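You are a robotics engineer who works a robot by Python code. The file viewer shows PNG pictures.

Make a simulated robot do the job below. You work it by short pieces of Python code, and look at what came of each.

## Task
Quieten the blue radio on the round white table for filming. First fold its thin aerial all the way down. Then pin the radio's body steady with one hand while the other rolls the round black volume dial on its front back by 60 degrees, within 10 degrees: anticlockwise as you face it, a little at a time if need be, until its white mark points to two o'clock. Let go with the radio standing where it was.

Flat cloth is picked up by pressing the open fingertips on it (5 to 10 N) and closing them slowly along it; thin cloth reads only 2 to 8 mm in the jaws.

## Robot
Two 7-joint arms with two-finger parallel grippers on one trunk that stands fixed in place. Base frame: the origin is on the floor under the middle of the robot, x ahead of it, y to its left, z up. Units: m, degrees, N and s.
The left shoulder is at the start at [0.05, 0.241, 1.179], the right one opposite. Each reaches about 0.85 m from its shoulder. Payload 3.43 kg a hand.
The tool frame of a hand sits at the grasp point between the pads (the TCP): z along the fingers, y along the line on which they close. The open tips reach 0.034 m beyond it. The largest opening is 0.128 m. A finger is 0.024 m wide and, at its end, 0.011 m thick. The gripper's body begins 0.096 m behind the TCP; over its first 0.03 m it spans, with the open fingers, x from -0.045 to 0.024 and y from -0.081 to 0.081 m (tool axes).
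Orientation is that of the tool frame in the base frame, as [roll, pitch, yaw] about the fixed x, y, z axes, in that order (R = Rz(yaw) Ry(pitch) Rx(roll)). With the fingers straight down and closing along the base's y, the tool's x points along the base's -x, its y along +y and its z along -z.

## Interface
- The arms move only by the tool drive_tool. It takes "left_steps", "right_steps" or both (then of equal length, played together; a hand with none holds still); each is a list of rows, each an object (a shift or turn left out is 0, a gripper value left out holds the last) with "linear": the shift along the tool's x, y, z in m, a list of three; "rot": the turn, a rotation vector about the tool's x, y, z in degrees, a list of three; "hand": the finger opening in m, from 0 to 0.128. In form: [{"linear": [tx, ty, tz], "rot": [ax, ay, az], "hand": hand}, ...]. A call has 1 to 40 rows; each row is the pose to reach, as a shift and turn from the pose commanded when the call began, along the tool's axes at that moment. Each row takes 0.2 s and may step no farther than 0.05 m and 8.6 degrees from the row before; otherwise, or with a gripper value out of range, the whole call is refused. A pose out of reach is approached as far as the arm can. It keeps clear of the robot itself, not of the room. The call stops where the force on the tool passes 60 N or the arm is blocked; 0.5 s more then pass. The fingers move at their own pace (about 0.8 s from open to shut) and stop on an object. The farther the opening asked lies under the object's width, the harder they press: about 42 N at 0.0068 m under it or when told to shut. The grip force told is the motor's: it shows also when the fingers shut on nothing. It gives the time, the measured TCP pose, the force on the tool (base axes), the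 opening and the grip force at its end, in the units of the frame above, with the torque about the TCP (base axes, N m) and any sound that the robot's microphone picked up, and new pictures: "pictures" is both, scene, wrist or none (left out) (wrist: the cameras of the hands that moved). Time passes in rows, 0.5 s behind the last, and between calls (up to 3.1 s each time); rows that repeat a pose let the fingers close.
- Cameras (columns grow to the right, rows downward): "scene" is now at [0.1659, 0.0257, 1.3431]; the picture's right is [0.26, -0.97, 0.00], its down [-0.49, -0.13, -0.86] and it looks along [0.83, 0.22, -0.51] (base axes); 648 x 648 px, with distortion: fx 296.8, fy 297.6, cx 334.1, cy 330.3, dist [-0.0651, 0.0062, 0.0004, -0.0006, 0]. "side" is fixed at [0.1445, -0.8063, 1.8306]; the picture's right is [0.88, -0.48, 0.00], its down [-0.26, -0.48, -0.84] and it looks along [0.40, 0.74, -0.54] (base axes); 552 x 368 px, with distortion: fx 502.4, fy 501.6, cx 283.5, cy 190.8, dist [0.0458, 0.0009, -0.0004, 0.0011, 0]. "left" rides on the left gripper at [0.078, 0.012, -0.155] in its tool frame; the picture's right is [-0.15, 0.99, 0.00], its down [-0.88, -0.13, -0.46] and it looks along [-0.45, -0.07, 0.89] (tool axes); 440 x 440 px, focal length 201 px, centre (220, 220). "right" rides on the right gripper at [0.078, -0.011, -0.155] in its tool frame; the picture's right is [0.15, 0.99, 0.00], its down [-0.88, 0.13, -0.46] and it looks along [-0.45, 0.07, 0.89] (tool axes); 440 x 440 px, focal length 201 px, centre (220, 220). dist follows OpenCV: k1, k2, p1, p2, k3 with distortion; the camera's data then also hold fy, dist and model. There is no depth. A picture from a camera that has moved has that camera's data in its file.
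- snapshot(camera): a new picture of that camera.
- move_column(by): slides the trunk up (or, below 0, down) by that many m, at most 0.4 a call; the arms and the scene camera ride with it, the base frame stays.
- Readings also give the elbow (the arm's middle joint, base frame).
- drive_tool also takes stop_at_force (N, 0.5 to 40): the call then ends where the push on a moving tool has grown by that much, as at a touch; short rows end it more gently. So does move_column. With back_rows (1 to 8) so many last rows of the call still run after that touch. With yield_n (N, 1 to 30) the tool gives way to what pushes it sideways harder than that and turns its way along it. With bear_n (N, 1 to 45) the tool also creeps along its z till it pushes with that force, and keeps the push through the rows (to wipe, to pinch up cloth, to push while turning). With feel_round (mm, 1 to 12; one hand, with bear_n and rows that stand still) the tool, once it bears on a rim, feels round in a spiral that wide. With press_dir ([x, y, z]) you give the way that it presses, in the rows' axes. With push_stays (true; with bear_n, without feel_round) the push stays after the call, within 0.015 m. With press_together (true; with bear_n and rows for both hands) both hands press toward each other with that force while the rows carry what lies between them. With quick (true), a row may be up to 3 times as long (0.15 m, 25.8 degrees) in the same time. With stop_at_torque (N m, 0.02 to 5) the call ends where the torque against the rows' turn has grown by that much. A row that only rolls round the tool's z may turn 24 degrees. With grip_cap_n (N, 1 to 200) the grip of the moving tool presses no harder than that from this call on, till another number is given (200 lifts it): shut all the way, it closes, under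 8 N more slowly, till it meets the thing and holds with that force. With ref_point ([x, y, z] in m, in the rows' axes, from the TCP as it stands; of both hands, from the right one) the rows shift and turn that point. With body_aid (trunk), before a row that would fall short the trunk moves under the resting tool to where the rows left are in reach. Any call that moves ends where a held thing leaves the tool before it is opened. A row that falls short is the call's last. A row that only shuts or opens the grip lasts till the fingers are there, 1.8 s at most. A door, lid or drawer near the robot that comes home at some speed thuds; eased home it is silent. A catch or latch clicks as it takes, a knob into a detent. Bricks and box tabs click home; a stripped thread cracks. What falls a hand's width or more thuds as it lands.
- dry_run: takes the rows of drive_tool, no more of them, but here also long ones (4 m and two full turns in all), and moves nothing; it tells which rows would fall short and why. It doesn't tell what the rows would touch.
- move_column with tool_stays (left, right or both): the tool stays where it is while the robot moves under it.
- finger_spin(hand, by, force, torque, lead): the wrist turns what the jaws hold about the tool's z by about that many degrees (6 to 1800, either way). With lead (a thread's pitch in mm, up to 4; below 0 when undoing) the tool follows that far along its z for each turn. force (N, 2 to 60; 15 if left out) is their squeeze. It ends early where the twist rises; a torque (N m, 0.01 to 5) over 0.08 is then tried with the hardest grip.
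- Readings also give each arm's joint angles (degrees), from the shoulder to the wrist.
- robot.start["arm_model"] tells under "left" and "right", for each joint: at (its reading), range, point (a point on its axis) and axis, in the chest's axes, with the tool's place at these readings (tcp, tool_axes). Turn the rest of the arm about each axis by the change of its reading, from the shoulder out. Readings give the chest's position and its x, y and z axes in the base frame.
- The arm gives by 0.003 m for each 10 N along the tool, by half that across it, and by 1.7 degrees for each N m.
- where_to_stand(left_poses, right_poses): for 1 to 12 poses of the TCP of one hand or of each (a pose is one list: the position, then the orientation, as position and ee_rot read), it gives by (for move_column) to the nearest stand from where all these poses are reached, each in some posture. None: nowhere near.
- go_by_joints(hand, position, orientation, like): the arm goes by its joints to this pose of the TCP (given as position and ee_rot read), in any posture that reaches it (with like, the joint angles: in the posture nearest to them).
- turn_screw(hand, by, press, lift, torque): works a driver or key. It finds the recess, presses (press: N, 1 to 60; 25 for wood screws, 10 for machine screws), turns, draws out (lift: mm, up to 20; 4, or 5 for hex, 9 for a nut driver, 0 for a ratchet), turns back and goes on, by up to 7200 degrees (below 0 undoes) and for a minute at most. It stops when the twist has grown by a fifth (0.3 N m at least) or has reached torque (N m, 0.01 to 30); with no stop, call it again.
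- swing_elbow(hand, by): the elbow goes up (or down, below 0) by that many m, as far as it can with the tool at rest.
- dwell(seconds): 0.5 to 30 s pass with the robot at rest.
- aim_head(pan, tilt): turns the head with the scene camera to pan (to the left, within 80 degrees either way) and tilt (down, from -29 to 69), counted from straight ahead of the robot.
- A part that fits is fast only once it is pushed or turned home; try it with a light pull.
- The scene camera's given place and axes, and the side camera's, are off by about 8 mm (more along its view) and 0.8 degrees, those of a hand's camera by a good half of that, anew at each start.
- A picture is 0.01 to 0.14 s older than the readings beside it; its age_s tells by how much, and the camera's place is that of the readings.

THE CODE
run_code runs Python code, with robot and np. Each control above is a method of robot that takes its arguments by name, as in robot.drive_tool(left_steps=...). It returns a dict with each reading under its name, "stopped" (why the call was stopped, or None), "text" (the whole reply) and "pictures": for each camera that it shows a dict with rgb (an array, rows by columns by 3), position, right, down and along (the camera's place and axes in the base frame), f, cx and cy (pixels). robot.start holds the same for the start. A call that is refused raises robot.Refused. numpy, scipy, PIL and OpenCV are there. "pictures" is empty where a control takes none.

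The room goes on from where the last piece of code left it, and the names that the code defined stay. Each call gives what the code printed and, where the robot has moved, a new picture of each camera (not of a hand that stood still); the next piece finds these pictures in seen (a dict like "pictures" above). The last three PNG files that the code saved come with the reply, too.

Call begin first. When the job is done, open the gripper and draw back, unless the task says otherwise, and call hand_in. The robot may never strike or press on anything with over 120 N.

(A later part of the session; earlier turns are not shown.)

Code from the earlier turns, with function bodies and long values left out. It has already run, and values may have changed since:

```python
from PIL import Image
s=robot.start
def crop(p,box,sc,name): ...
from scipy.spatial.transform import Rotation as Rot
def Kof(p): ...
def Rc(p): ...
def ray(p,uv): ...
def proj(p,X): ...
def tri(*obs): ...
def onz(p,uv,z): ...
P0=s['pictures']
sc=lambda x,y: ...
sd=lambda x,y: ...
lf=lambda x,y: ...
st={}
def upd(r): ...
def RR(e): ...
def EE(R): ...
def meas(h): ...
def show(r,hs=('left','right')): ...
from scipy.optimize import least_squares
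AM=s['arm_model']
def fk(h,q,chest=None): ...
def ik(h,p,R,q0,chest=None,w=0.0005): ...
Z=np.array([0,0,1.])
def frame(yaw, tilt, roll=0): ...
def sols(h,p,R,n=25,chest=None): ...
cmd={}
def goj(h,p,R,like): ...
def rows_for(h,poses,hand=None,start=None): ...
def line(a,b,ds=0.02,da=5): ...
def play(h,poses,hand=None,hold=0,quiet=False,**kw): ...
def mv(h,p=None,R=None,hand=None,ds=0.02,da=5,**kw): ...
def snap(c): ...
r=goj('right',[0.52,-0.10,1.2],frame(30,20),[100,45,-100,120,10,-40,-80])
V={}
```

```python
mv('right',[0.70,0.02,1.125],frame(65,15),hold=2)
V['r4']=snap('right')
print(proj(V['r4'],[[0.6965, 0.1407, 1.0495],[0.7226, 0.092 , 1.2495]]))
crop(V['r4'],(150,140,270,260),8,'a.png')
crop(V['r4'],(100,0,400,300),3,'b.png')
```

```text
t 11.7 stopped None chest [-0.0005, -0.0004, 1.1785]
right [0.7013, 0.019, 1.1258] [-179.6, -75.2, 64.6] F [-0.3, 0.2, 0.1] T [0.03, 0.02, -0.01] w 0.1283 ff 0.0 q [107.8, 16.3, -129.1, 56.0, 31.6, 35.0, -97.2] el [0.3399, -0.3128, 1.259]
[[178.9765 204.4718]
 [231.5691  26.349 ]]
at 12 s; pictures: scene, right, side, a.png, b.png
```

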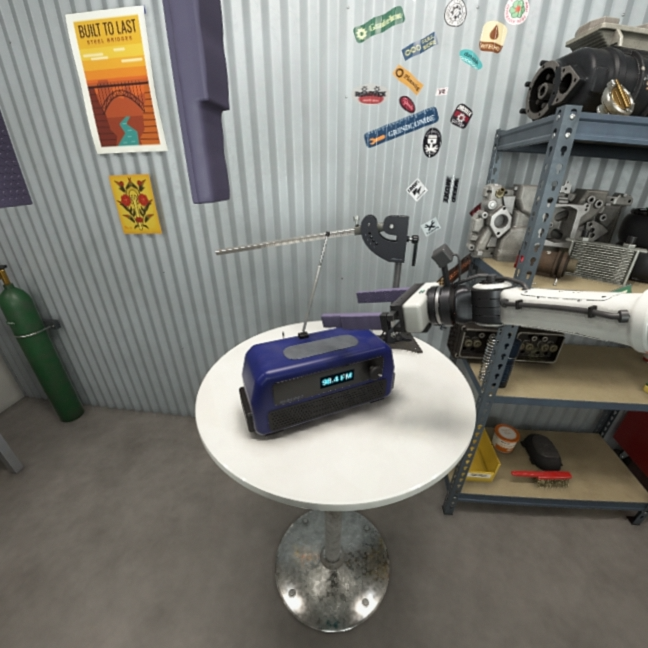

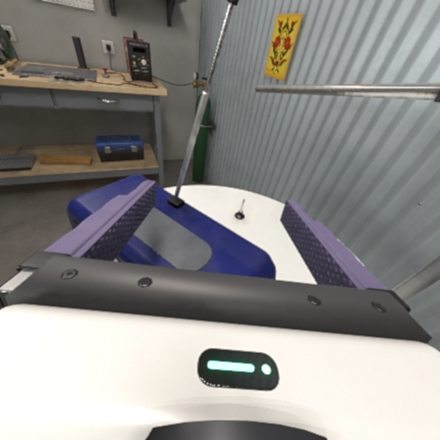

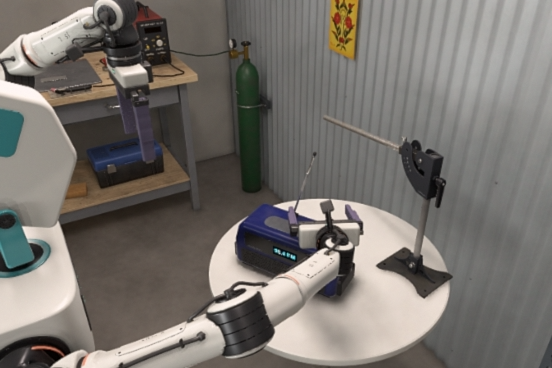

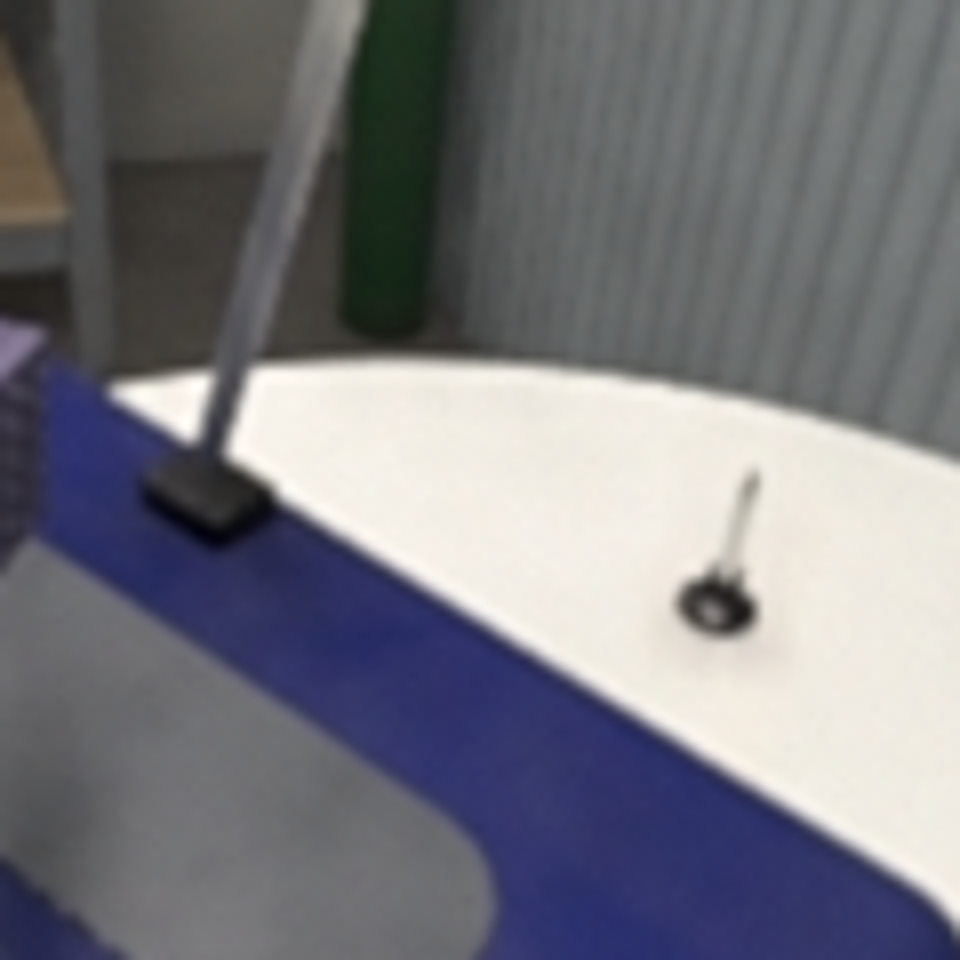

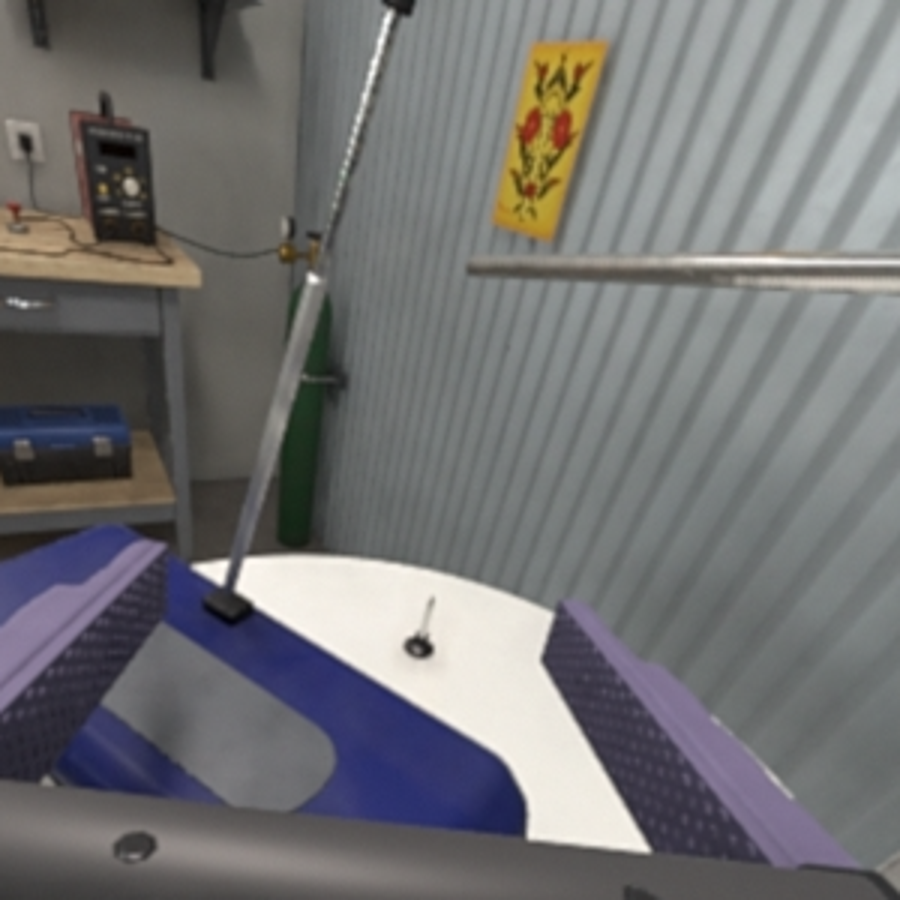

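```python
def C(v,ox,oy,k): return lambda x,y:(V[v],(ox+x/k-.5,oy+y/k-.5))
r2=C('r2',110,40,4); r3z=C('r3',160,140,7); r4z=C('r4',150,140,8); r4=C('r4',100,0,3)
r3=lambda x,y:(V['r3'],(x,y)); r1=lambda x,y:(V['r1'],(x,y))
print('root',tri(r2(427,630),r3z(412,558),r4z(208,458)))
print('block',tri(r2(422,641),r3z(405,580),r4z(208,492)))
print('joint',tri(r2(588,316),r3(284,107),r4(316,277)))
print('tip',tri(r2(702,101),r3(342,10),r1(196.5,61)))
print('tipbot',tri(r2(695,119),r3(337.5,18),r4(396,10)))
print('pin',tri(r2(432,576),r3z(418,370),r4z(755,470)))
crop(V['r3'],(130,0,370,300),3.5,'a.png')
crop(V['r1'],(80,40,300,260),4.5,'b.png')
zt=1.05
for nm,pts in [('back edge r3',[r3z(0,517),r3z(840,615)]),('oval back r3',[r3z(200,686),r3z(840,755)]),('back edge r4',[r4z(110,397),r4z(900,877)]),('oval back r4',[r4z(40,543),r4z(430,805)]),('oval front r2',[r2(340,767),r2(600,792)]),('oval back r2',[r2(340,679),r2(590,706)])]:
    a,b=[onz(*q,zt) for q in pts]; d=b-a; print(nm,a,b,np.degrees(np.arctan2(d[1],d[0]))+90)
```

```text
root (array([0.6871, 0.123 , 1.0771]), [0.0009, 0.0004, 0.0006])
block (array([0.6876, 0.1243, 1.0699]), [0.0005, 0.0007, 0.0002])
joint (array([0.7059, 0.0927, 1.2061]), [0.0003, 0.0002, 0.0006])
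tip (array([0.7113, 0.0776, 1.2624]), [0.0009, 0.0003, 0.0009])
tipbot (array([0.7145, 0.0791, 1.2593]), [0.0002, 0.0002, 0.0004])
pin (array([0.8698, 0.2206, 0.9753]), [0.0014, 0.0004, 0.0012])
back edge r3 [0.6703 0.2058 1.05  ] [0.7587 0.0587 1.05  ] 31.01666588634049
oval back r3 [0.6602 0.1475 1.05  ] [0.7215 0.0457 1.05  ] 31.064406573275406
back edge r4 [0.6818 0.1843 1.05  ] [0.7761 0.0277 1.05  ] 31.051784783456668
oval back r4 [0.661 0.141 1.05 ] [0.7081 0.0627 1.05  ] 30.9951425754927
oval front r2 [0.6211 0.1161 1.05  ] [0.6762 0.0284 1.05  ] 32.14400277686049
oval back r2 [0.6632 0.1482 1.05  ] [0.7225 0.0534 1.05  ] 32.039607282049545
at 12 s; pictures: a.png, b.png
```

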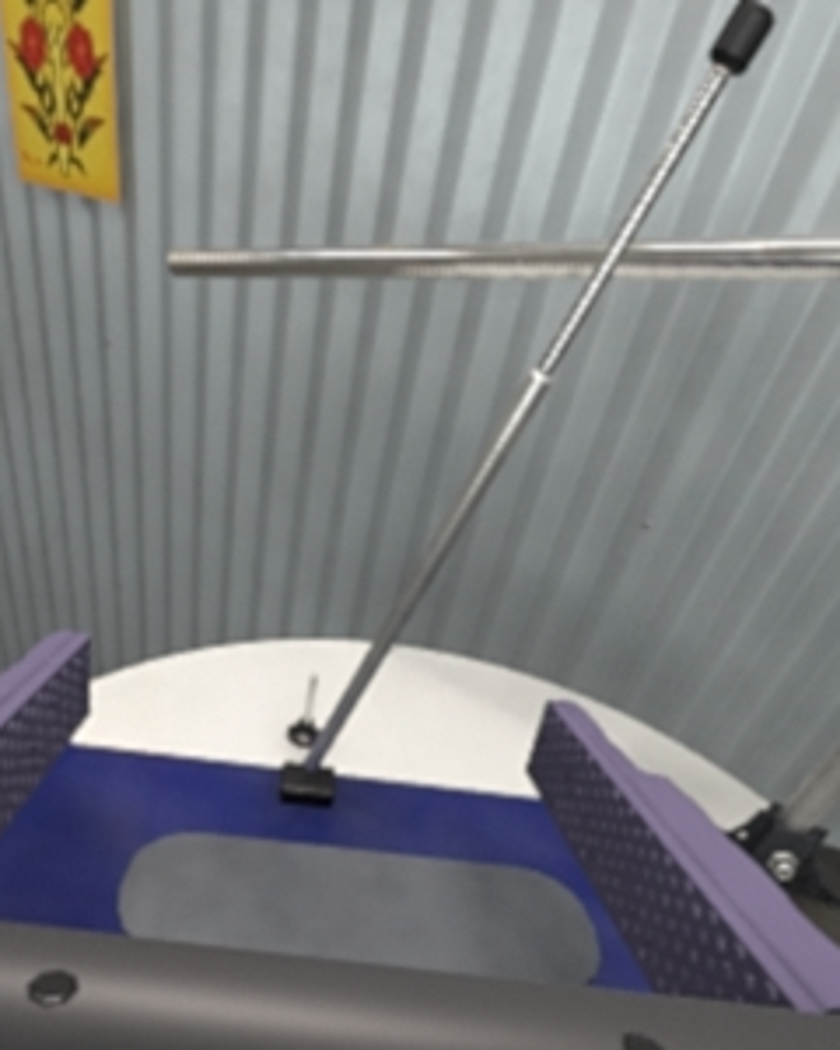

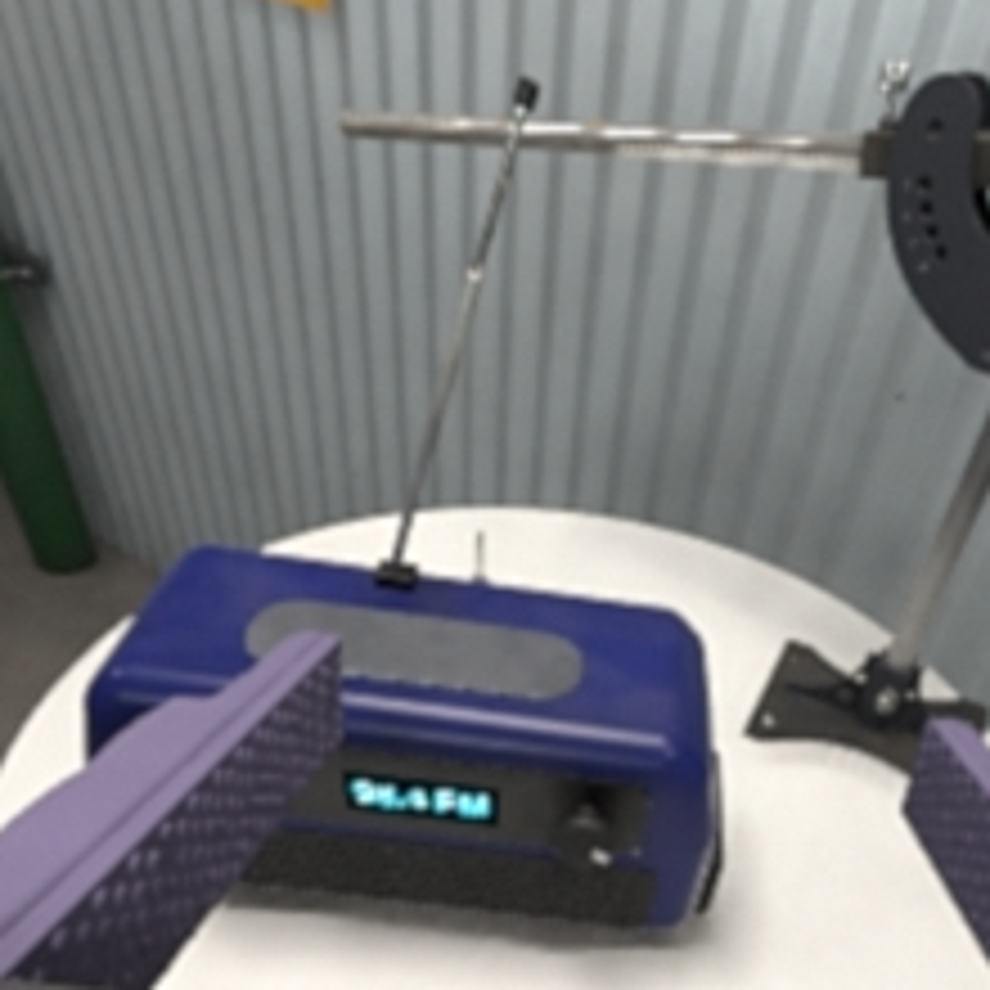

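```python
p,R=meas('right')
w=st['right_gripper_width']/2
pts=np.array([[sx*0.012,sy*w,0.034] for sy in(-1,1) for sx in(1,-1)])
print(proj(V['r4'],p+pts@R.T))
print(R.T@(V['r4']['position']-p), R.T@Rc(V['r4']))
a=np.array(Image.fromarray(V['r3']['rgb']).crop((125,165,185,225)).resize((600,600),Image.BICUBIC))
b=np.array(Image.fromarray(V['r4']['rgb']).crop((260,180,320,240)).resize((600,600),Image.BICUBIC))
Image.fromarray(np.hstack([a,b])).save('a.png')
```

```text
[[156.4506 184.2717]
 [156.359  206.7246]
 [284.0967 202.3442]
 [277.5778 223.0119]]
[ 0.0783 -0.0111 -0.1556] [[ 0.1465 -0.8809 -0.4501]
 [ 0.9892  0.1314  0.0651]
 [ 0.0019 -0.4548  0.8906]]
at 12 s; pictures: a.png
```

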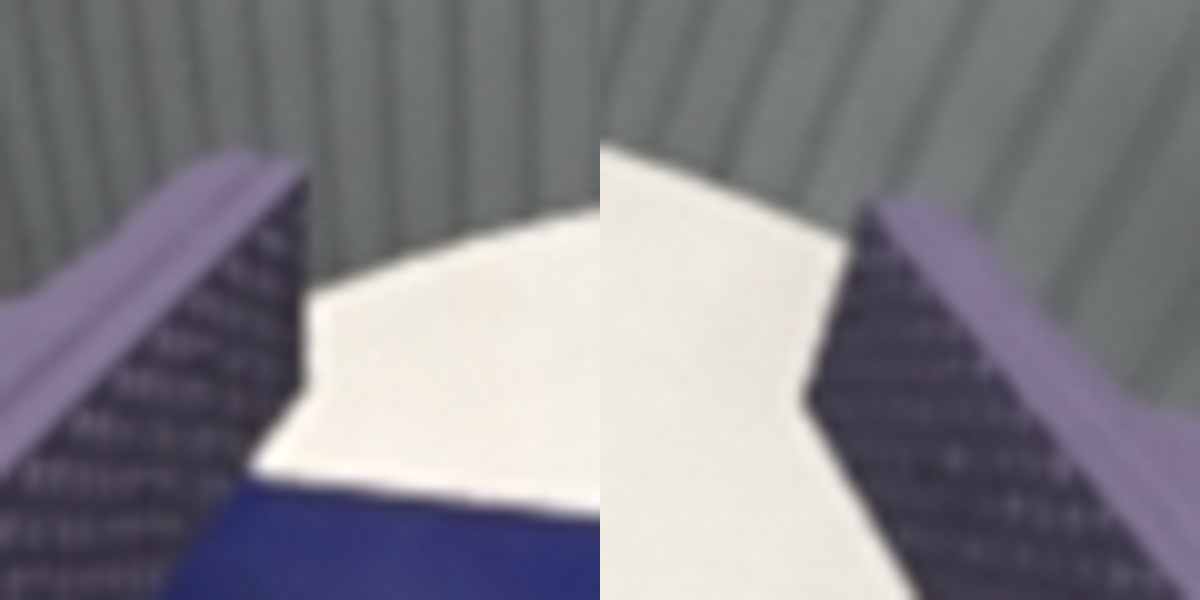

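```python
V['s0']=P0['scene'];V['d0']=P0['side'];V['r0']=P0['right'];V['l0']=P0['left']
camof=lambda v:{'r':0,'s':1,'d':2,'l':3}[v[0]]
def corr(p,x):
    q=dict(p);R=Rc(p); q['position']=np.array(p['position'])+R@x[:3]; R2=R@Rot.from_rotvec(x[3:]).as_matrix()
    q['right'],q['down'],q['along']=R2.T; return q
def O(v,ox=0,oy=0,k=1): return lambda x,y:(v,np.array([ox+x/k-.5,oy+y/k-.5]))
o2=O('r2',110,40,4);o3z=O('r3',160,140,7);o4z=O('r4',150,140,8);o4=O('r4',100,0,3);o3=O('r3',130,0,3.5);o1=O('r1',80,40,4.5);os_=O('s0',250,180,4);od=O('d0',210,100,4);ol=O('l0',140,180,6)
tracks={'root':[o2(427,630),o3z(412,558),o4z(208,458),o1(398,564)],
'block':[o2(422,641),o3z(405,585),o4z(208,495),o1(397,575),os_(387,558),od(336,458),ol(503,580)],
'joint':[o2(588,316),o3(540,377),o4(316,277),o1(474,274)],
'tip':[o2(702,101),o3(742,36),o1(526,94),os_(515,152),od(418,216)],
'pin':[o2(432,576),o3z(418,370),o4z(755,470),o1(481,533),os_(300,543),od(480,428)],
'rodend':[o2(294,183),o3(168,263),o4(468,267),o1(341,124),os_(57,216),od(455,66)],
'dispTL':[o2(388,885),o1(345,772),os_(444,737),od(253,583)],
'dispTR':[o2(568,902),o1(498,786),os_(582,712),od(349,620)],
'mark':[o1(600,856),os_(688,744),od(403,682)],
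'valve':[o3z(395,490),o4z(714,610),od(478,485)],
}
pf,Rf=meas('right')
fing=[(pf+Rf@pts[i],np.array(uv)-.5) for i,uv in enumerate([(155.8,181.2),(155.9,204),(286.5,199.7),(280.2,220.3)])]
def BA():
    names=list(tracks);X0=np.array([tri(*[(V[v],uv) for v,uv in tracks[k]])[0] for k in names])
    sig=np.array([[.004]*3+[.007]*3,[.007]*3+[.012]*3,[.007]*3+[.012]*3,[.004]*3+[.007]*3])
    def f(x):
        c=x[:24].reshape(4,6);X=x[24:].reshape(-1,3);res=[(c/sig).ravel()]
        cv={v:corr(V[v],c[camof(v)]) for v in V}
        for k,Xi in zip(names,X):
            for v,uv in tracks[k]: res.append((proj(cv[v],Xi)[0]-uv)/0.6)
        for Xi,uv in fing: res.append((proj(cv['r4'],Xi)[0]-uv)/0.5)
        return np.concatenate(res)
    o=least_squares(f,np.r_[np.zeros(24),X0.ravel()],loss='soft_l1',x_scale=0.01)
    print('rms',np.sqrt(np.mean(o.fun**2)));print(o.x[:24].reshape(4,6))
    return o.x[:24].reshape(4,6),dict(zip(names,o.x[24:].reshape(-1,3)))
CAL,PT=BA()
for k,v in PT.items():print(k,v)
```

```text
rms 0.5332526433737451
[[-0.0008  0.0039  0.0043  0.0046  0.0006  0.0034]
 [ 0.0057 -0.0023  0.003   0.0072  0.0164 -0.0027]
 [ 0.0002  0.0018  0.0064  0.0038  0.0004  0.0014]
 [ 0.0011  0.0011 -0.0003 -0.0022  0.0021 -0.0005]]
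root [0.6877 0.1235 1.0728]
block [0.6877 0.1242 1.0656]
joint [0.7064 0.0929 1.2013]
tip [0.7153 0.0786 1.258 ]
pin [0.8698 0.2209 0.9716]
rodend [0.9729 0.4333 1.1571]
dispTL [0.6009 0.0775 1.0262]
dispTR [0.636  0.0191 1.0266]
mark [ 0.6445 -0.0317  1.0112]
valve [0.8703 0.2225 0.9181]
at 12 s; pictures: none, as the robot has not moved
```

```python
cv=lambda p,i=0:corr(p,CAL[i])
yaw=31.2; n=np.array([np.cos(np.radians(yaw)),np.sin(np.radians(yaw)),0]); u=np.cross(n,Z)
H=np.array([0.6870,0.1243,1.068])
loc=lambda X:np.array([(X-H)@u,(X-H)@n,X[2]])
for k,v in PT.items():print(k,loc(v))
for nm,(v,uv) in {'backL':o1(195,548),'backR':o1(680,612),'frontL':o1(112,675),'frontR':o1(672,747),'ovalL':o1(246,638),'ovalR':o1(582,665),'ovalB':o1(430,612),'ovalF':o1(430,688)}.items():
    print(nm,loc(onz(cv(V[v]),uv,1.06)))
Rp=frame(yaw,25); cpt=np.array([-0.012,0.011,0.018])
def arcpose(th,r=0.168,dn=0):
    t=np.radians(th); return (H+r*(np.cos(t)*u+np.sin(t)*Z)+dn*n-Rp@cpt,Rp)
mv('right',[0.60,0.02,1.20],frame(45,20),quiet=True)
a=arcpose(84,dn=-0.06)
mv('right',*a,hand=0.0,hold=2)
print(robot.dry_run(right_steps=rows_for('right',[arcpose(t) for t in range(84,-1,-6)]))['text'])
mv('right',*arcpose(84),ds=0.01,stop_at_force=3,hold=2)
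V['r5']=snap('right');crop(V['r5'],(130,90,330,290),4.5,'a.png')
```

```text
root [0.001  0.0001 1.0728]
block [0.0005 0.0006 1.0656]
joint [0.0369 0.0003 1.2013]
tip [0.0537 0.0005 1.258 ]
pin [0.0121 0.2064 0.9716]
rodend [-0.1162  0.4046  1.1571]
dispTL [-0.0045 -0.0979  1.0262]
dispTR [ 0.0635 -0.0982  1.0266]
mark [ 0.1115 -0.1171  1.0112]
valve [0.011  0.2077 0.9181]
backL [-0.0981  0.0068  1.06  ]
backR [0.1399 0.0072 1.06  ]
frontL [-0.097 -0.091  1.06 ]
frontR [ 0.1357 -0.0937  1.06  ]
ovalL [-0.0541 -0.0565  1.06  ]
ovalR [ 0.0937 -0.0455  1.06  ]
ovalB [ 0.0196 -0.02    1.06  ]
ovalF [ 0.0294 -0.0747  1.06  ]
t 15.5 stopped None chest [-0.0004, 0.0001, 1.1781]
right [0.63, 0.0822, 1.2535] [-179.6, -65.1, 30.9] F [0.1, -0.7, -0.5] T [-0.04, 0.03, -0.02] w 0.0 ff 31.3 q [147.7, -1.6, -140.1, 83.1, 102.5, -12.1, -118.1] el [0.2274, -0.2185, 1.4329]
every row is in reach
t 18.4 stopped None chest [-0.0006, 0.0001, 1.1786]
right [0.6811, 0.1135, 1.2545] [-179.6, -65.1, 30.9] F [0.0, -0.1, 0.2] T [0.01, 0.04, -0.02] w 0.0 ff 32.8 q [130.1, -1.0, -123.4, 64.2, 99.1, -25.8, -133.4] el [0.2943, -0.2199, 1.3699]
at 18 s; pictures: scene, right, side, a.png
```

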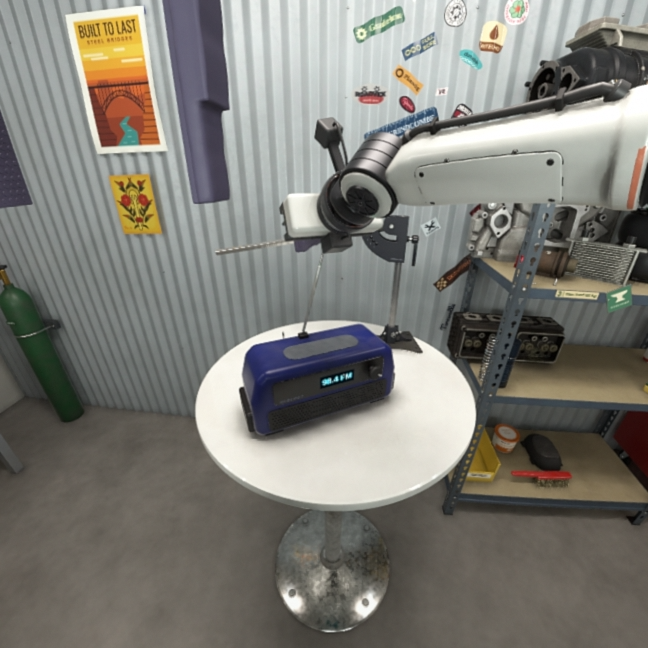

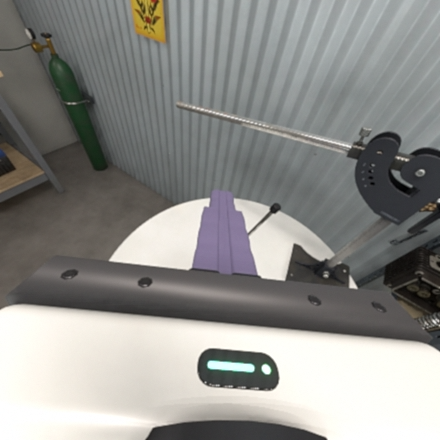

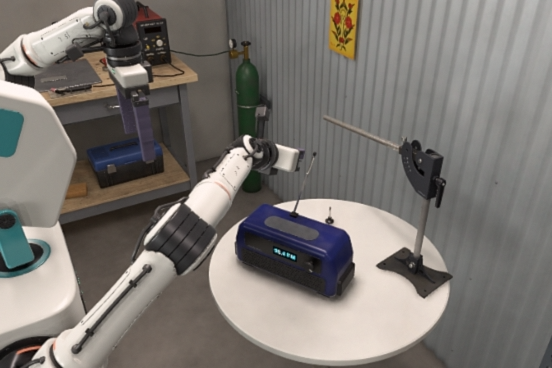

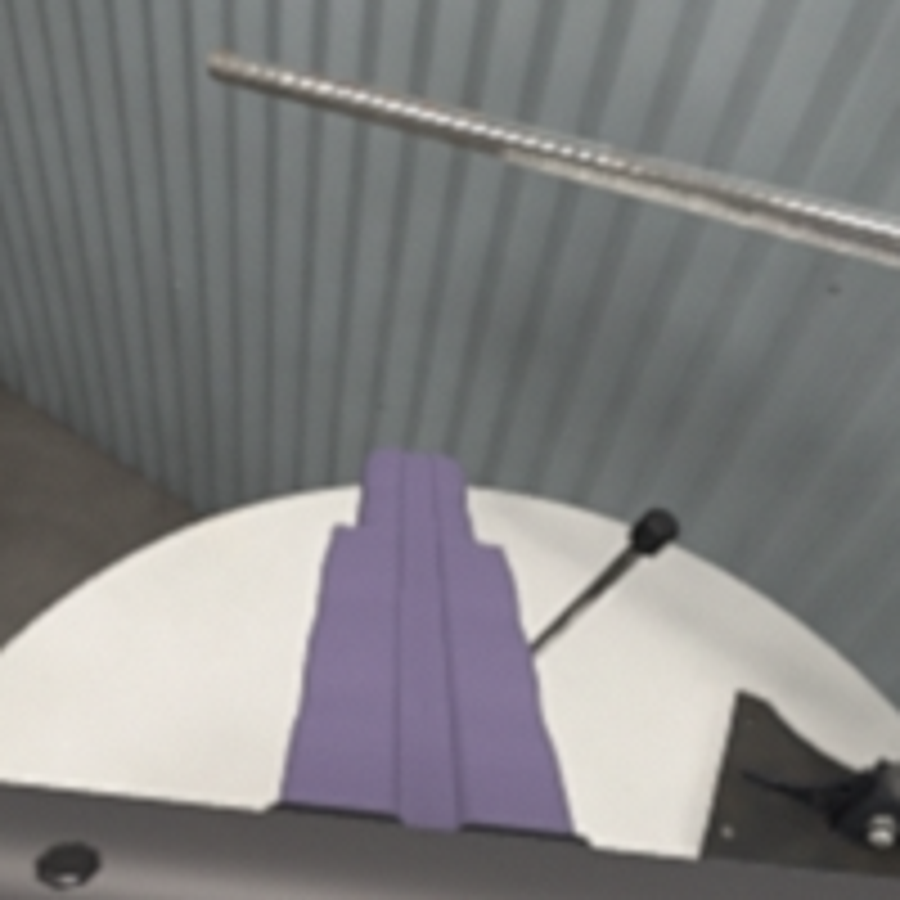

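```python
r=play('right',[arcpose(t) for t in np.arange(82,61,-2)],stop_at_force=3,hold=3)
print(r['text'])
V['r6']=snap('right');crop(V['r6'],(130,90,330,290),4.5,'a.png')
d=snap('side');crop(d,(210,100,470,320),4,'b.png')
```

```text
t 21.7 stopped None chest [-0.0006, 0.0002, 1.1783]
right [0.7122, 0.0622, 1.2337] [-179.5, -65.1, 30.9] F [-1.2, 0.1, -0.5] T [-0.04, 0.01, 0.03] w 0.0 ff 31.9 q [125.7, 5.4, -123.1, 63.9, 100.5, -23.3, -142.1] el [0.3099, -0.2533, 1.3506]
clock: 21.7
left_position: [0.335, 0.1648, 1.3729]
left_ee_rot: [180.0, 0.0, -180.0]
left_wrist_force: [-0.2, 0.0, -0.5]
left_mean force: [-0.07, -0.09, 0.26]
left_torque: [-0.01, 0.02, 0.01]
left_gripper_width: 0.1278
left_finger_force: 0.0
left_joint angles: [166.8, 19.7, -127.1, 70.2, -24.9, 115.3, -139.1]
left_elbow: [0.1285, 0.3317, 1.465]
right_position: [0.7122, 0.0622, 1.2337]
right_ee_rot: [-179.5, -65.1, 30.9]
right_wrist_force: [-1.2, 0.1, -0.5]
right_mean force: [0.12, 0.31, 0.01]
right_torque: [-0.04, 0.01, 0.03]
right_gripper_width: 0.0
right_finger_force: 31.9
right_joint angles: [125.7, 5.4, -123.1, 63.9, 100.5, -23.3, -142.1]
right_elbow: [0.3099, -0.2533, 1.3506]
right joints allow a turn about the tool's z of: [340.0, -30.0]
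trunk travel left (down, up): [-0.35, 0.051]
chest position: [-0.0006, 0.0002, 1.1783]
chest axes: [[1.0, 0.0, 0.0], [0.0, 1.0, 0.0], [0.0, 0.0, 1.0]]
head pan, tilt: [7.0, 27.9]
at 22 s; pictures: scene, right, side, a.png, b.png
```

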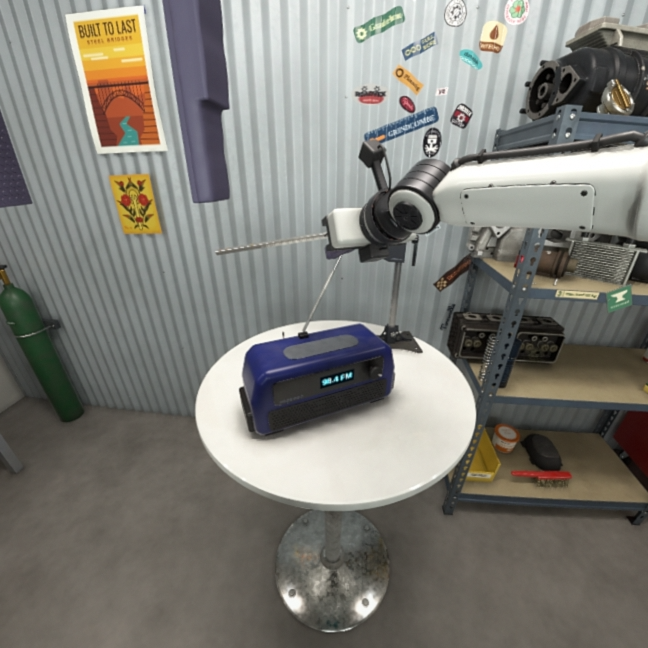

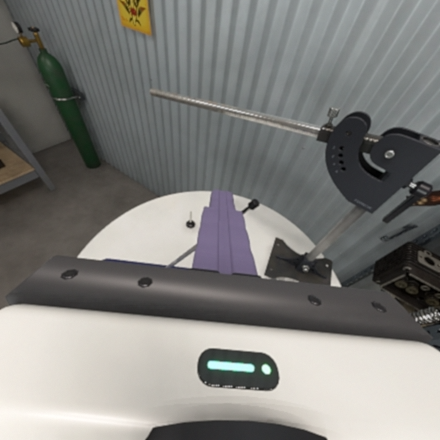

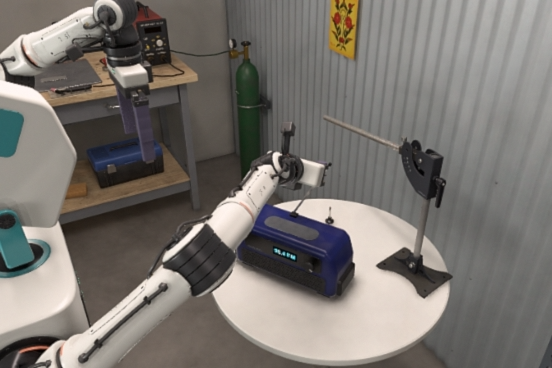

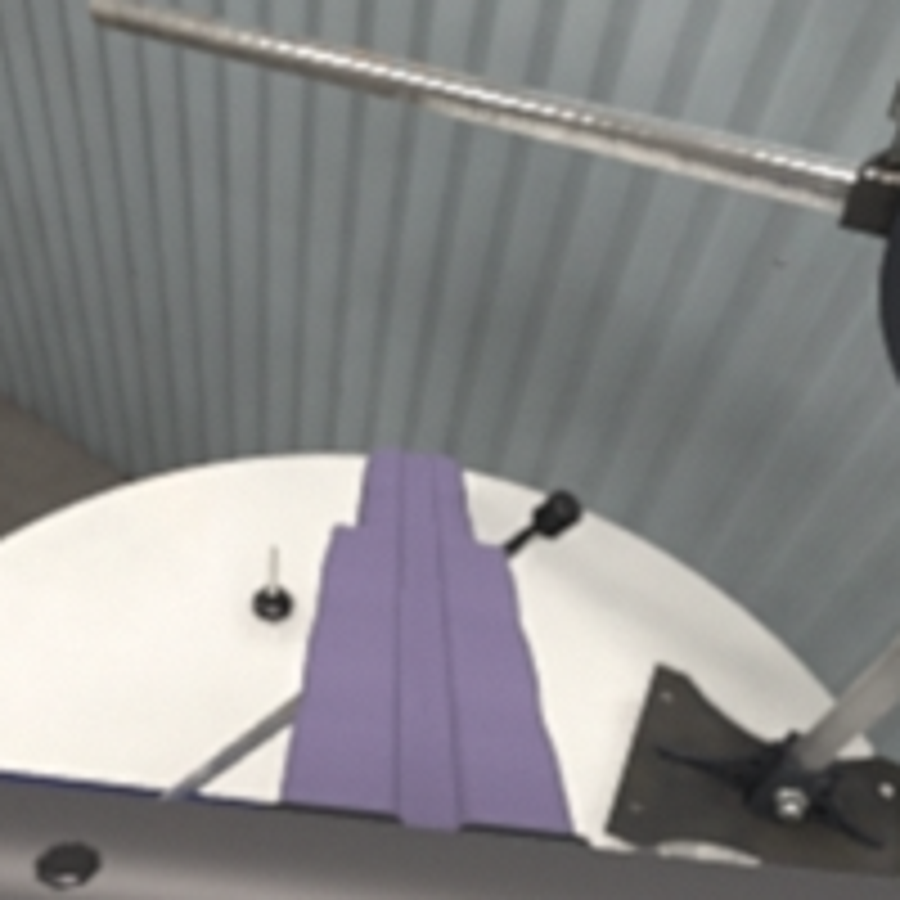

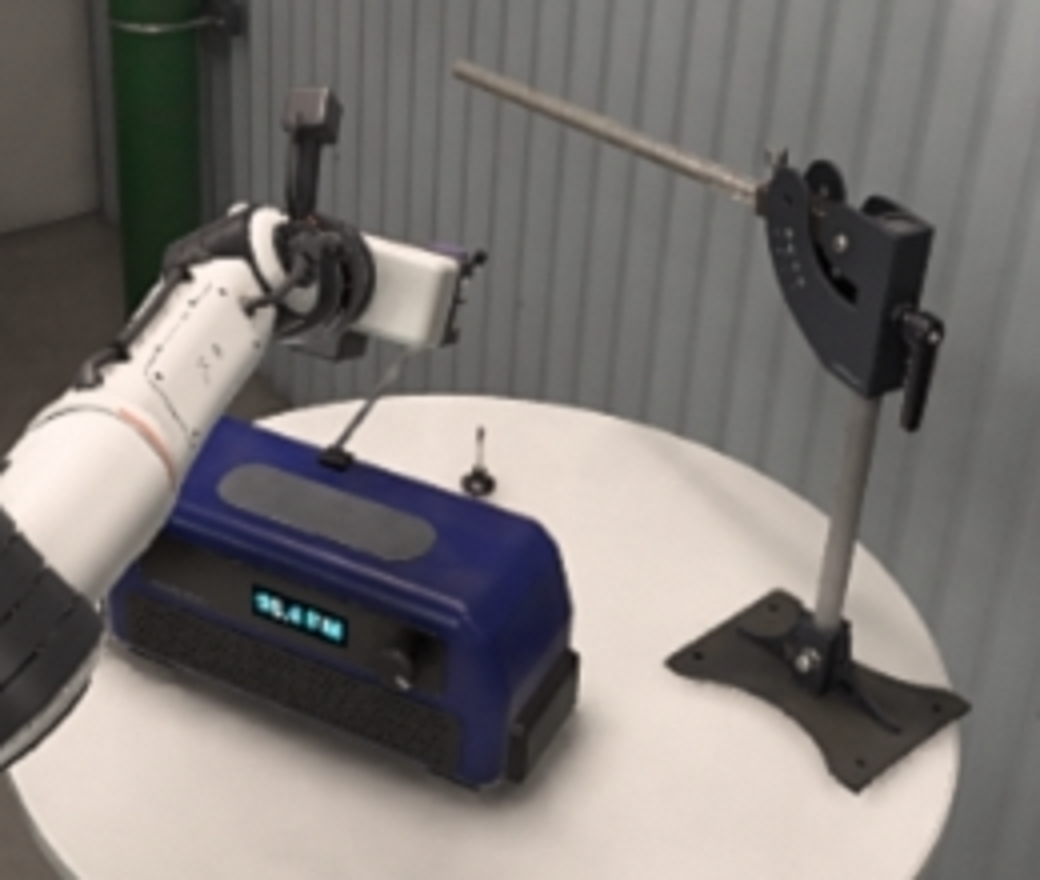

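```python
r=play('right',[arcpose(t) for t in np.arange(60,11,-2)],stop_at_force=3,hold=3)
print(r['right_mean force'])
V['r7']=snap('right');crop(V['r7'],(70,110,300,290),4.5,'a.png')
V['s7']=snap('scene');crop(V['s7'],(230,270,450,450),4.5,'b.png')
```

```text
t 28.4 stopped None chest [0.0003, 0.0005, 1.1775]
right [0.7579, -0.0134, 1.1216] [-179.6, -65.1, 30.9] F [-0.1, -0.7, -0.1] T [-0.02, -0.02, -0.02] w 0.0 ff 32.3 q [111.1, 14.2, -122.0, 63.8, 87.0, -14.7, -143.2] el [0.338, -0.3021, 1.275]
[-0.1, -0.22, -0.4]
at 28 s; pictures: scene, right, side, a.png, b.png
```

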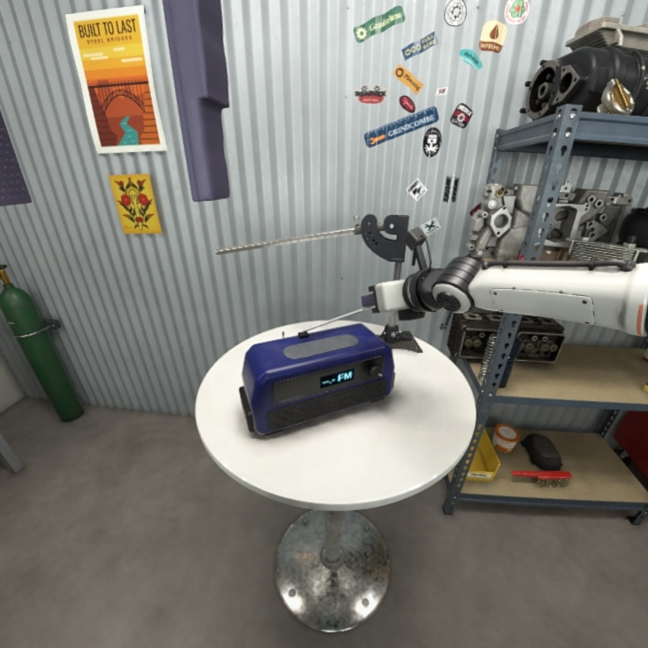

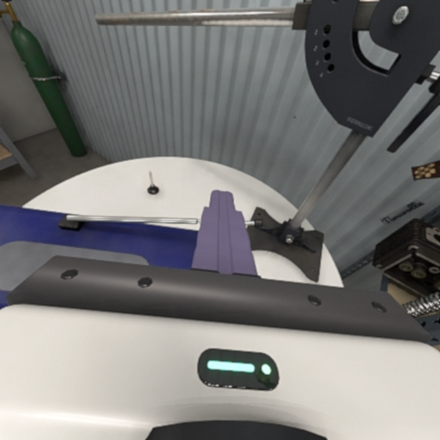

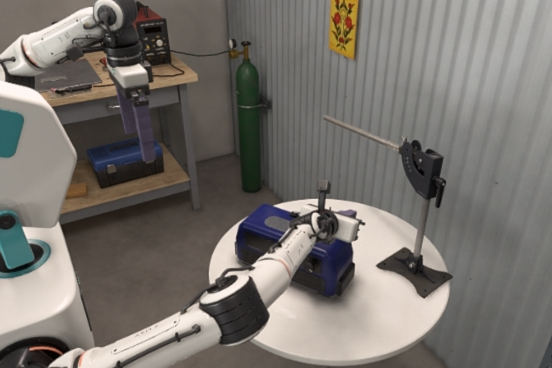

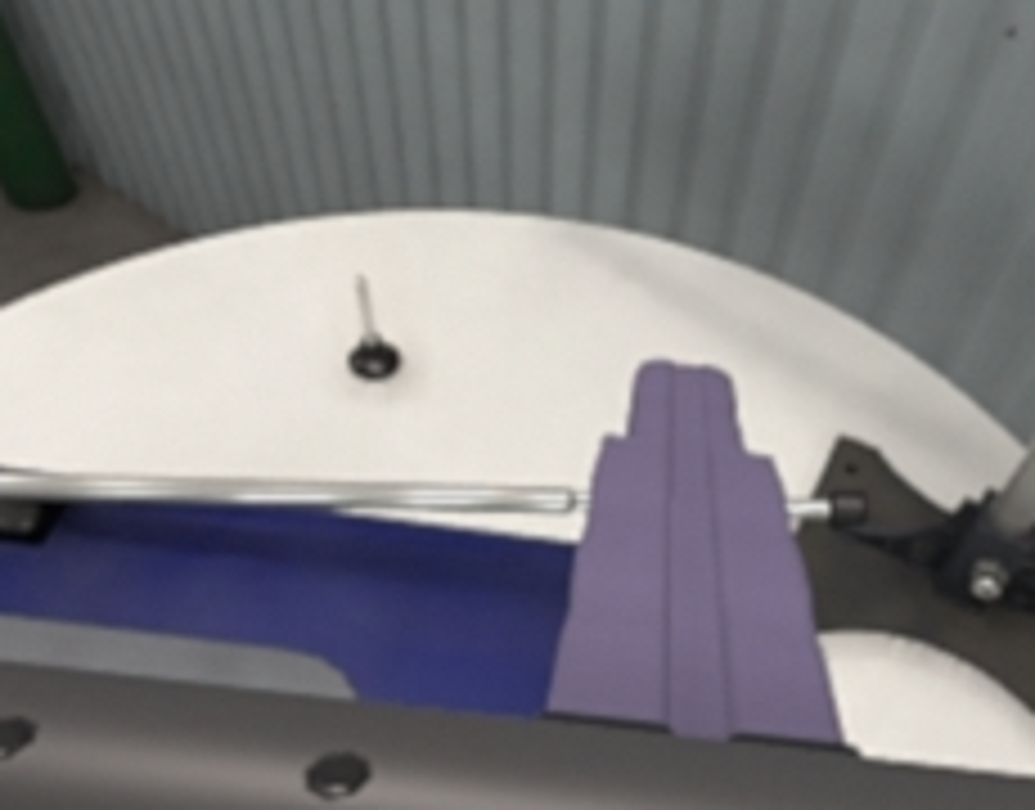

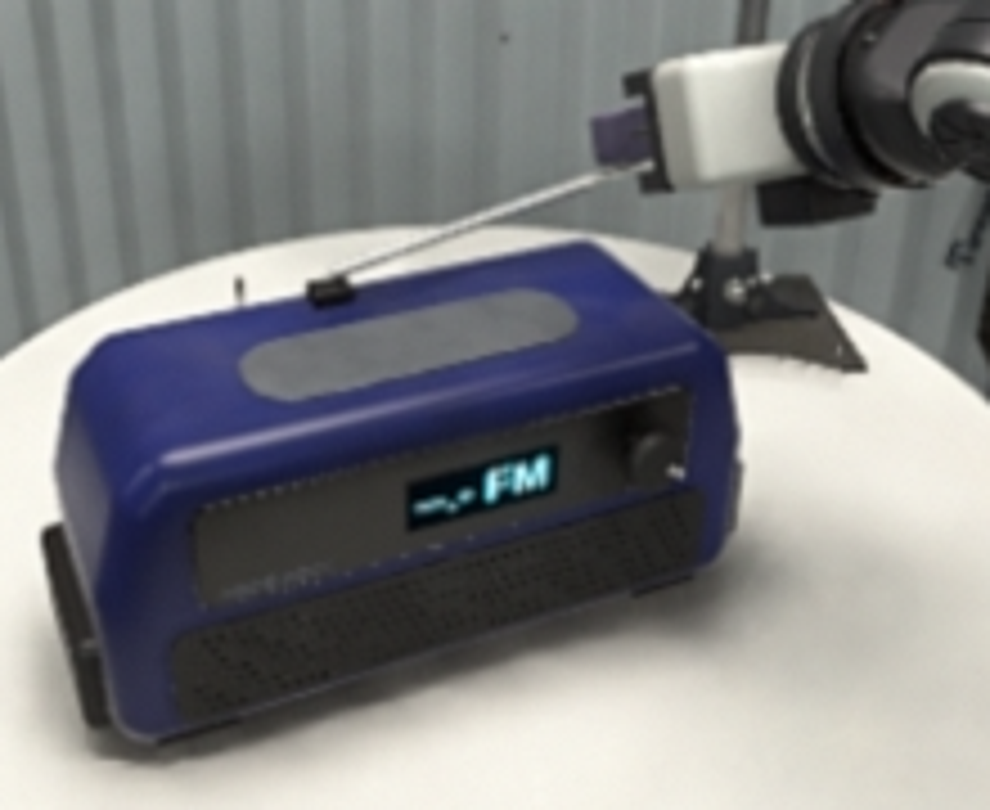

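```python
r=play('right',[arcpose(t) for t in np.arange(11.5,4.9,-0.5)],stop_at_force=2,hold=4)
print(r['right_mean force'])
th=5.0
if not r['stopped']:
  while th>-3:
    th-=0.4
    r=play('right',[arcpose(th)],hold=5,quiet=True)
    f=r['right_mean force'];print(round(th,1),r['right_position'],f,r['right_torque'],[l for l in r['text'].split('\n') if 'sound' in l or 'hear' in l])
    if f[2]>1.8: break
V['r8']=snap('right');crop(V['r8'],(50,130,300,300),4,'a.png')
V['s8']=snap('scene');crop(V['s8'],(230,270,450,450),4.5,'b.png')
```

```text
t 32.1 stopped None chest [0.0003, 0.0005, 1.1778]
right [0.7584, -0.0155, 1.1013] [-179.6, -65.1, 30.9] F [0.0, -0.3, -0.5] T [0.0, 0.01, -0.04] w 0.0 ff 32.2 q [107.6, 15.4, -119.2, 64.1, 79.3, -15.0, -139.3] el [0.3399, -0.304, 1.2615]
[-0.05, -0.06, -0.13]
4.6 [0.758, -0.0144, 1.1002] [0.0, 0.0, 0.16] [-0.02, -0.03, -0.02] []
4.2 [0.7597, -0.0169, 1.0998] [0.0, 0.19, 0.34] [0.0, -0.01, 0.03] []
3.8 [0.7585, -0.0169, 1.0976] [-0.09, 0.11, -0.13] [0.02, 0.02, 0.02] []
3.4 [0.7587, -0.0161, 1.0965] [0.06, 0.2, 0.36] [-0.01, 0.0, -0.01] []
3.0 [0.7584, -0.0142, 1.0941] [-0.11, -0.12, 0.18] [-0.01, -0.04, 0.01] []
2.6 [0.7576, -0.0163, 1.0941] [0.28, -0.02, 0.14] [-0.01, -0.02, 0.02] []
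2.2 [0.7577, -0.0162, 1.0937] [0.55, 0.33, 2.38] [0.02, -0.05, -0.01] []
at 41 s; pictures: scene, right, side, a.png, b.png
```

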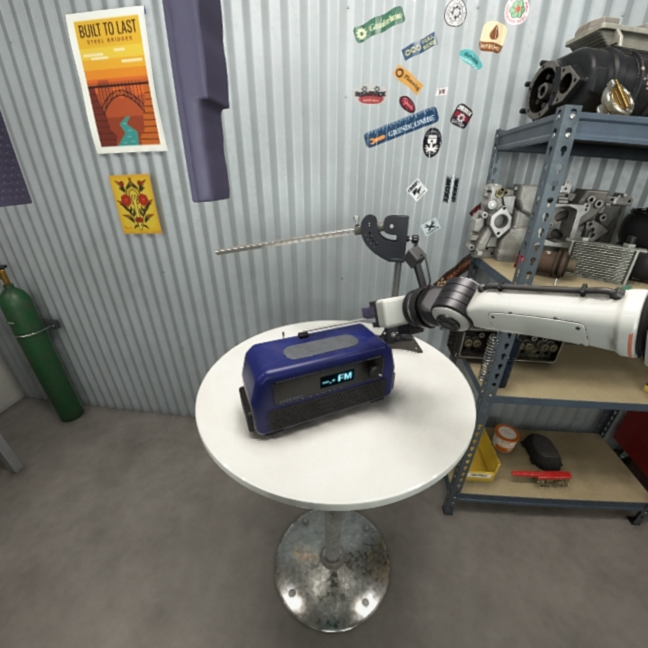

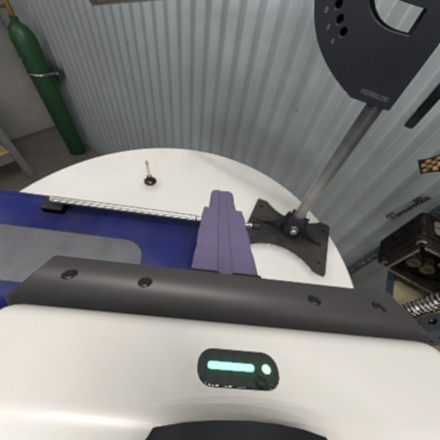

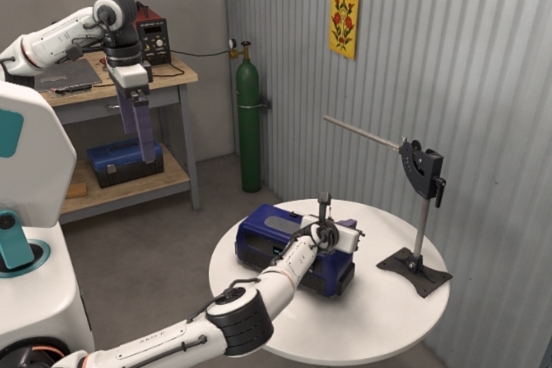

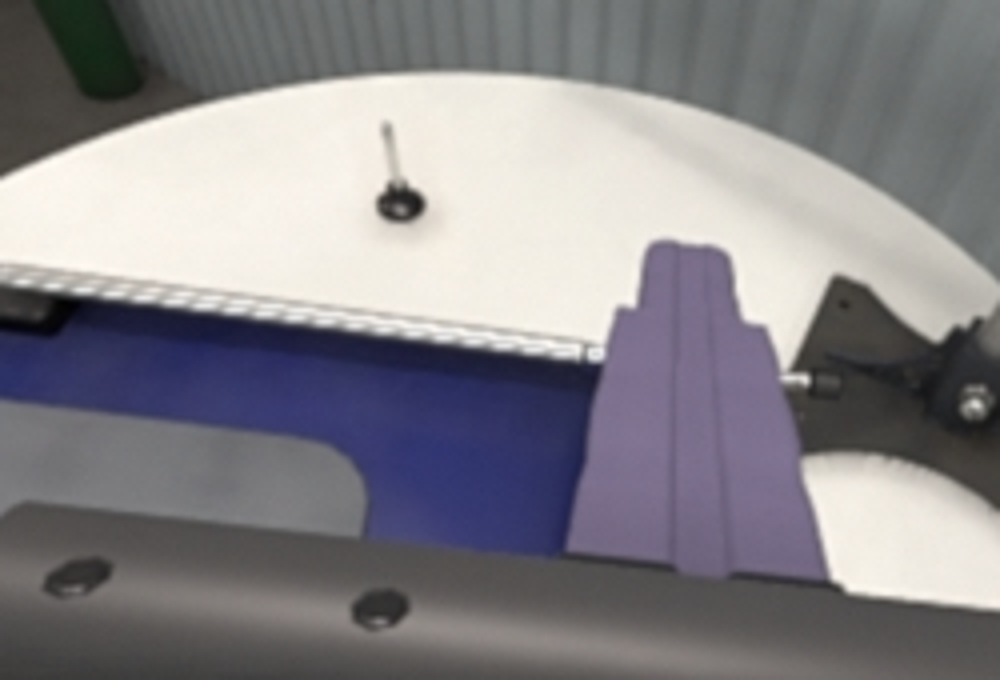

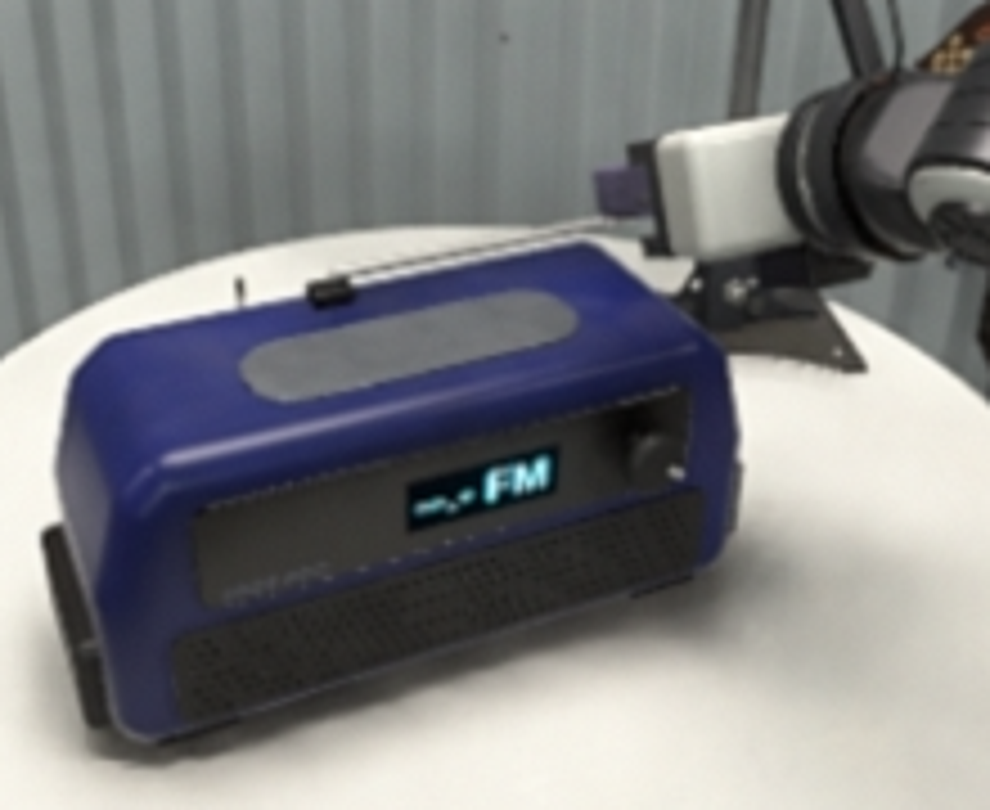

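```python
mv('right',cmd['right'][0]+Z*0.03,ds=0.01,quiet=True)
mv('right',H+0.10*u-0.09*n+Z*0.065,frame(yaw,10),hand=0.128,hold=3)
V['r9']=snap('right')
mv('right',H+0.10*u-0.16*n+Z*0.0,frame(yaw,0),hold=3)
V['r10']=snap('right')
crop(V['r9'],(110,130,350,280),4.5,'a.png');crop(V['r10'],(110,130,350,280),4.5,'b.png')
```

```text
t 44.0 stopped None chest [0.0001, -0.0004, 1.179]
right [0.6583, -0.0079, 1.1329] [-178.6, -80.1, 29.8] F [0.8, 0.1, -0.5] T [-0.01, -0.02, 0.04] w 0.1279 ff 0.0 q [92.4, 33.2, -94.1, 99.3, 14.6, -35.3, -98.7] el [0.3206, -0.3952, 1.1886]
!! off by [-0.0035 -0.     -0.0001]
clock: 44.0
left_position: [0.3349, 0.1648, 1.3729]
left_ee_rot: [180.0, 0.0, -180.0]
left_wrist_force: [-0.6, -0.3, 0.0]
left_mean force: [0.08, -0.1, -0.08]
left_torque: [-0.01, 0.0, -0.03]
left_gripper_width: 0.1278
left_finger_force: 0.0
left_joint angles: [166.8, 19.9, -127.1, 70.5, -24.9, 115.1, -139.0]
left_elbow: [0.1295, 0.3335, 1.4669]
right_position: [0.6583, -0.0079, 1.1329]
right_ee_rot: [-178.6, -80.1, 29.8]
right_wrist_force: [0.8, 0.1, -0.5]
right_mean force: [-0.07, 0.04, 0.19]
right_torque: [-0.01, -0.02, 0.04]
right_gripper_width: 0.1279
right_finger_force: 0.0
right_joint angles: [92.4, 33.2, -94.1, 99.3, 14.6, -35.3, -98.7]
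right_elbow: [0.3206, -0.3952, 1.1886]
right joints allow a turn about the tool's z of: [250.0, -150.0]
trunk travel left (down, up): [-0.35, 0.051]
chest position: [0.0001, -0.0004, 1.179]
chest axes: [[1.0, 0.0, 0.0001], [0.0, 1.0, 0.0], [-0.0001, 0.0, 1.0]]
head pan, tilt: [7.0, 27.9]
t 45.7 stopped None chest [0.0002, -0.0005, 1.179]
right [0.6015, -0.0438, 1.0679] [167.0, -89.9, 44.0] F [-0.1, -0.1, 0.5] T [-0.04, 0.0, -0.01] w 0.1279 ff 0.1 q [68.2, 43.1, -85.1, 112.3, -22.3, -38.2, -85.0] el [0.2754, -0.4402, 1.0917]
at 46 s; pictures: scene, right, side, a.png, b.png
```

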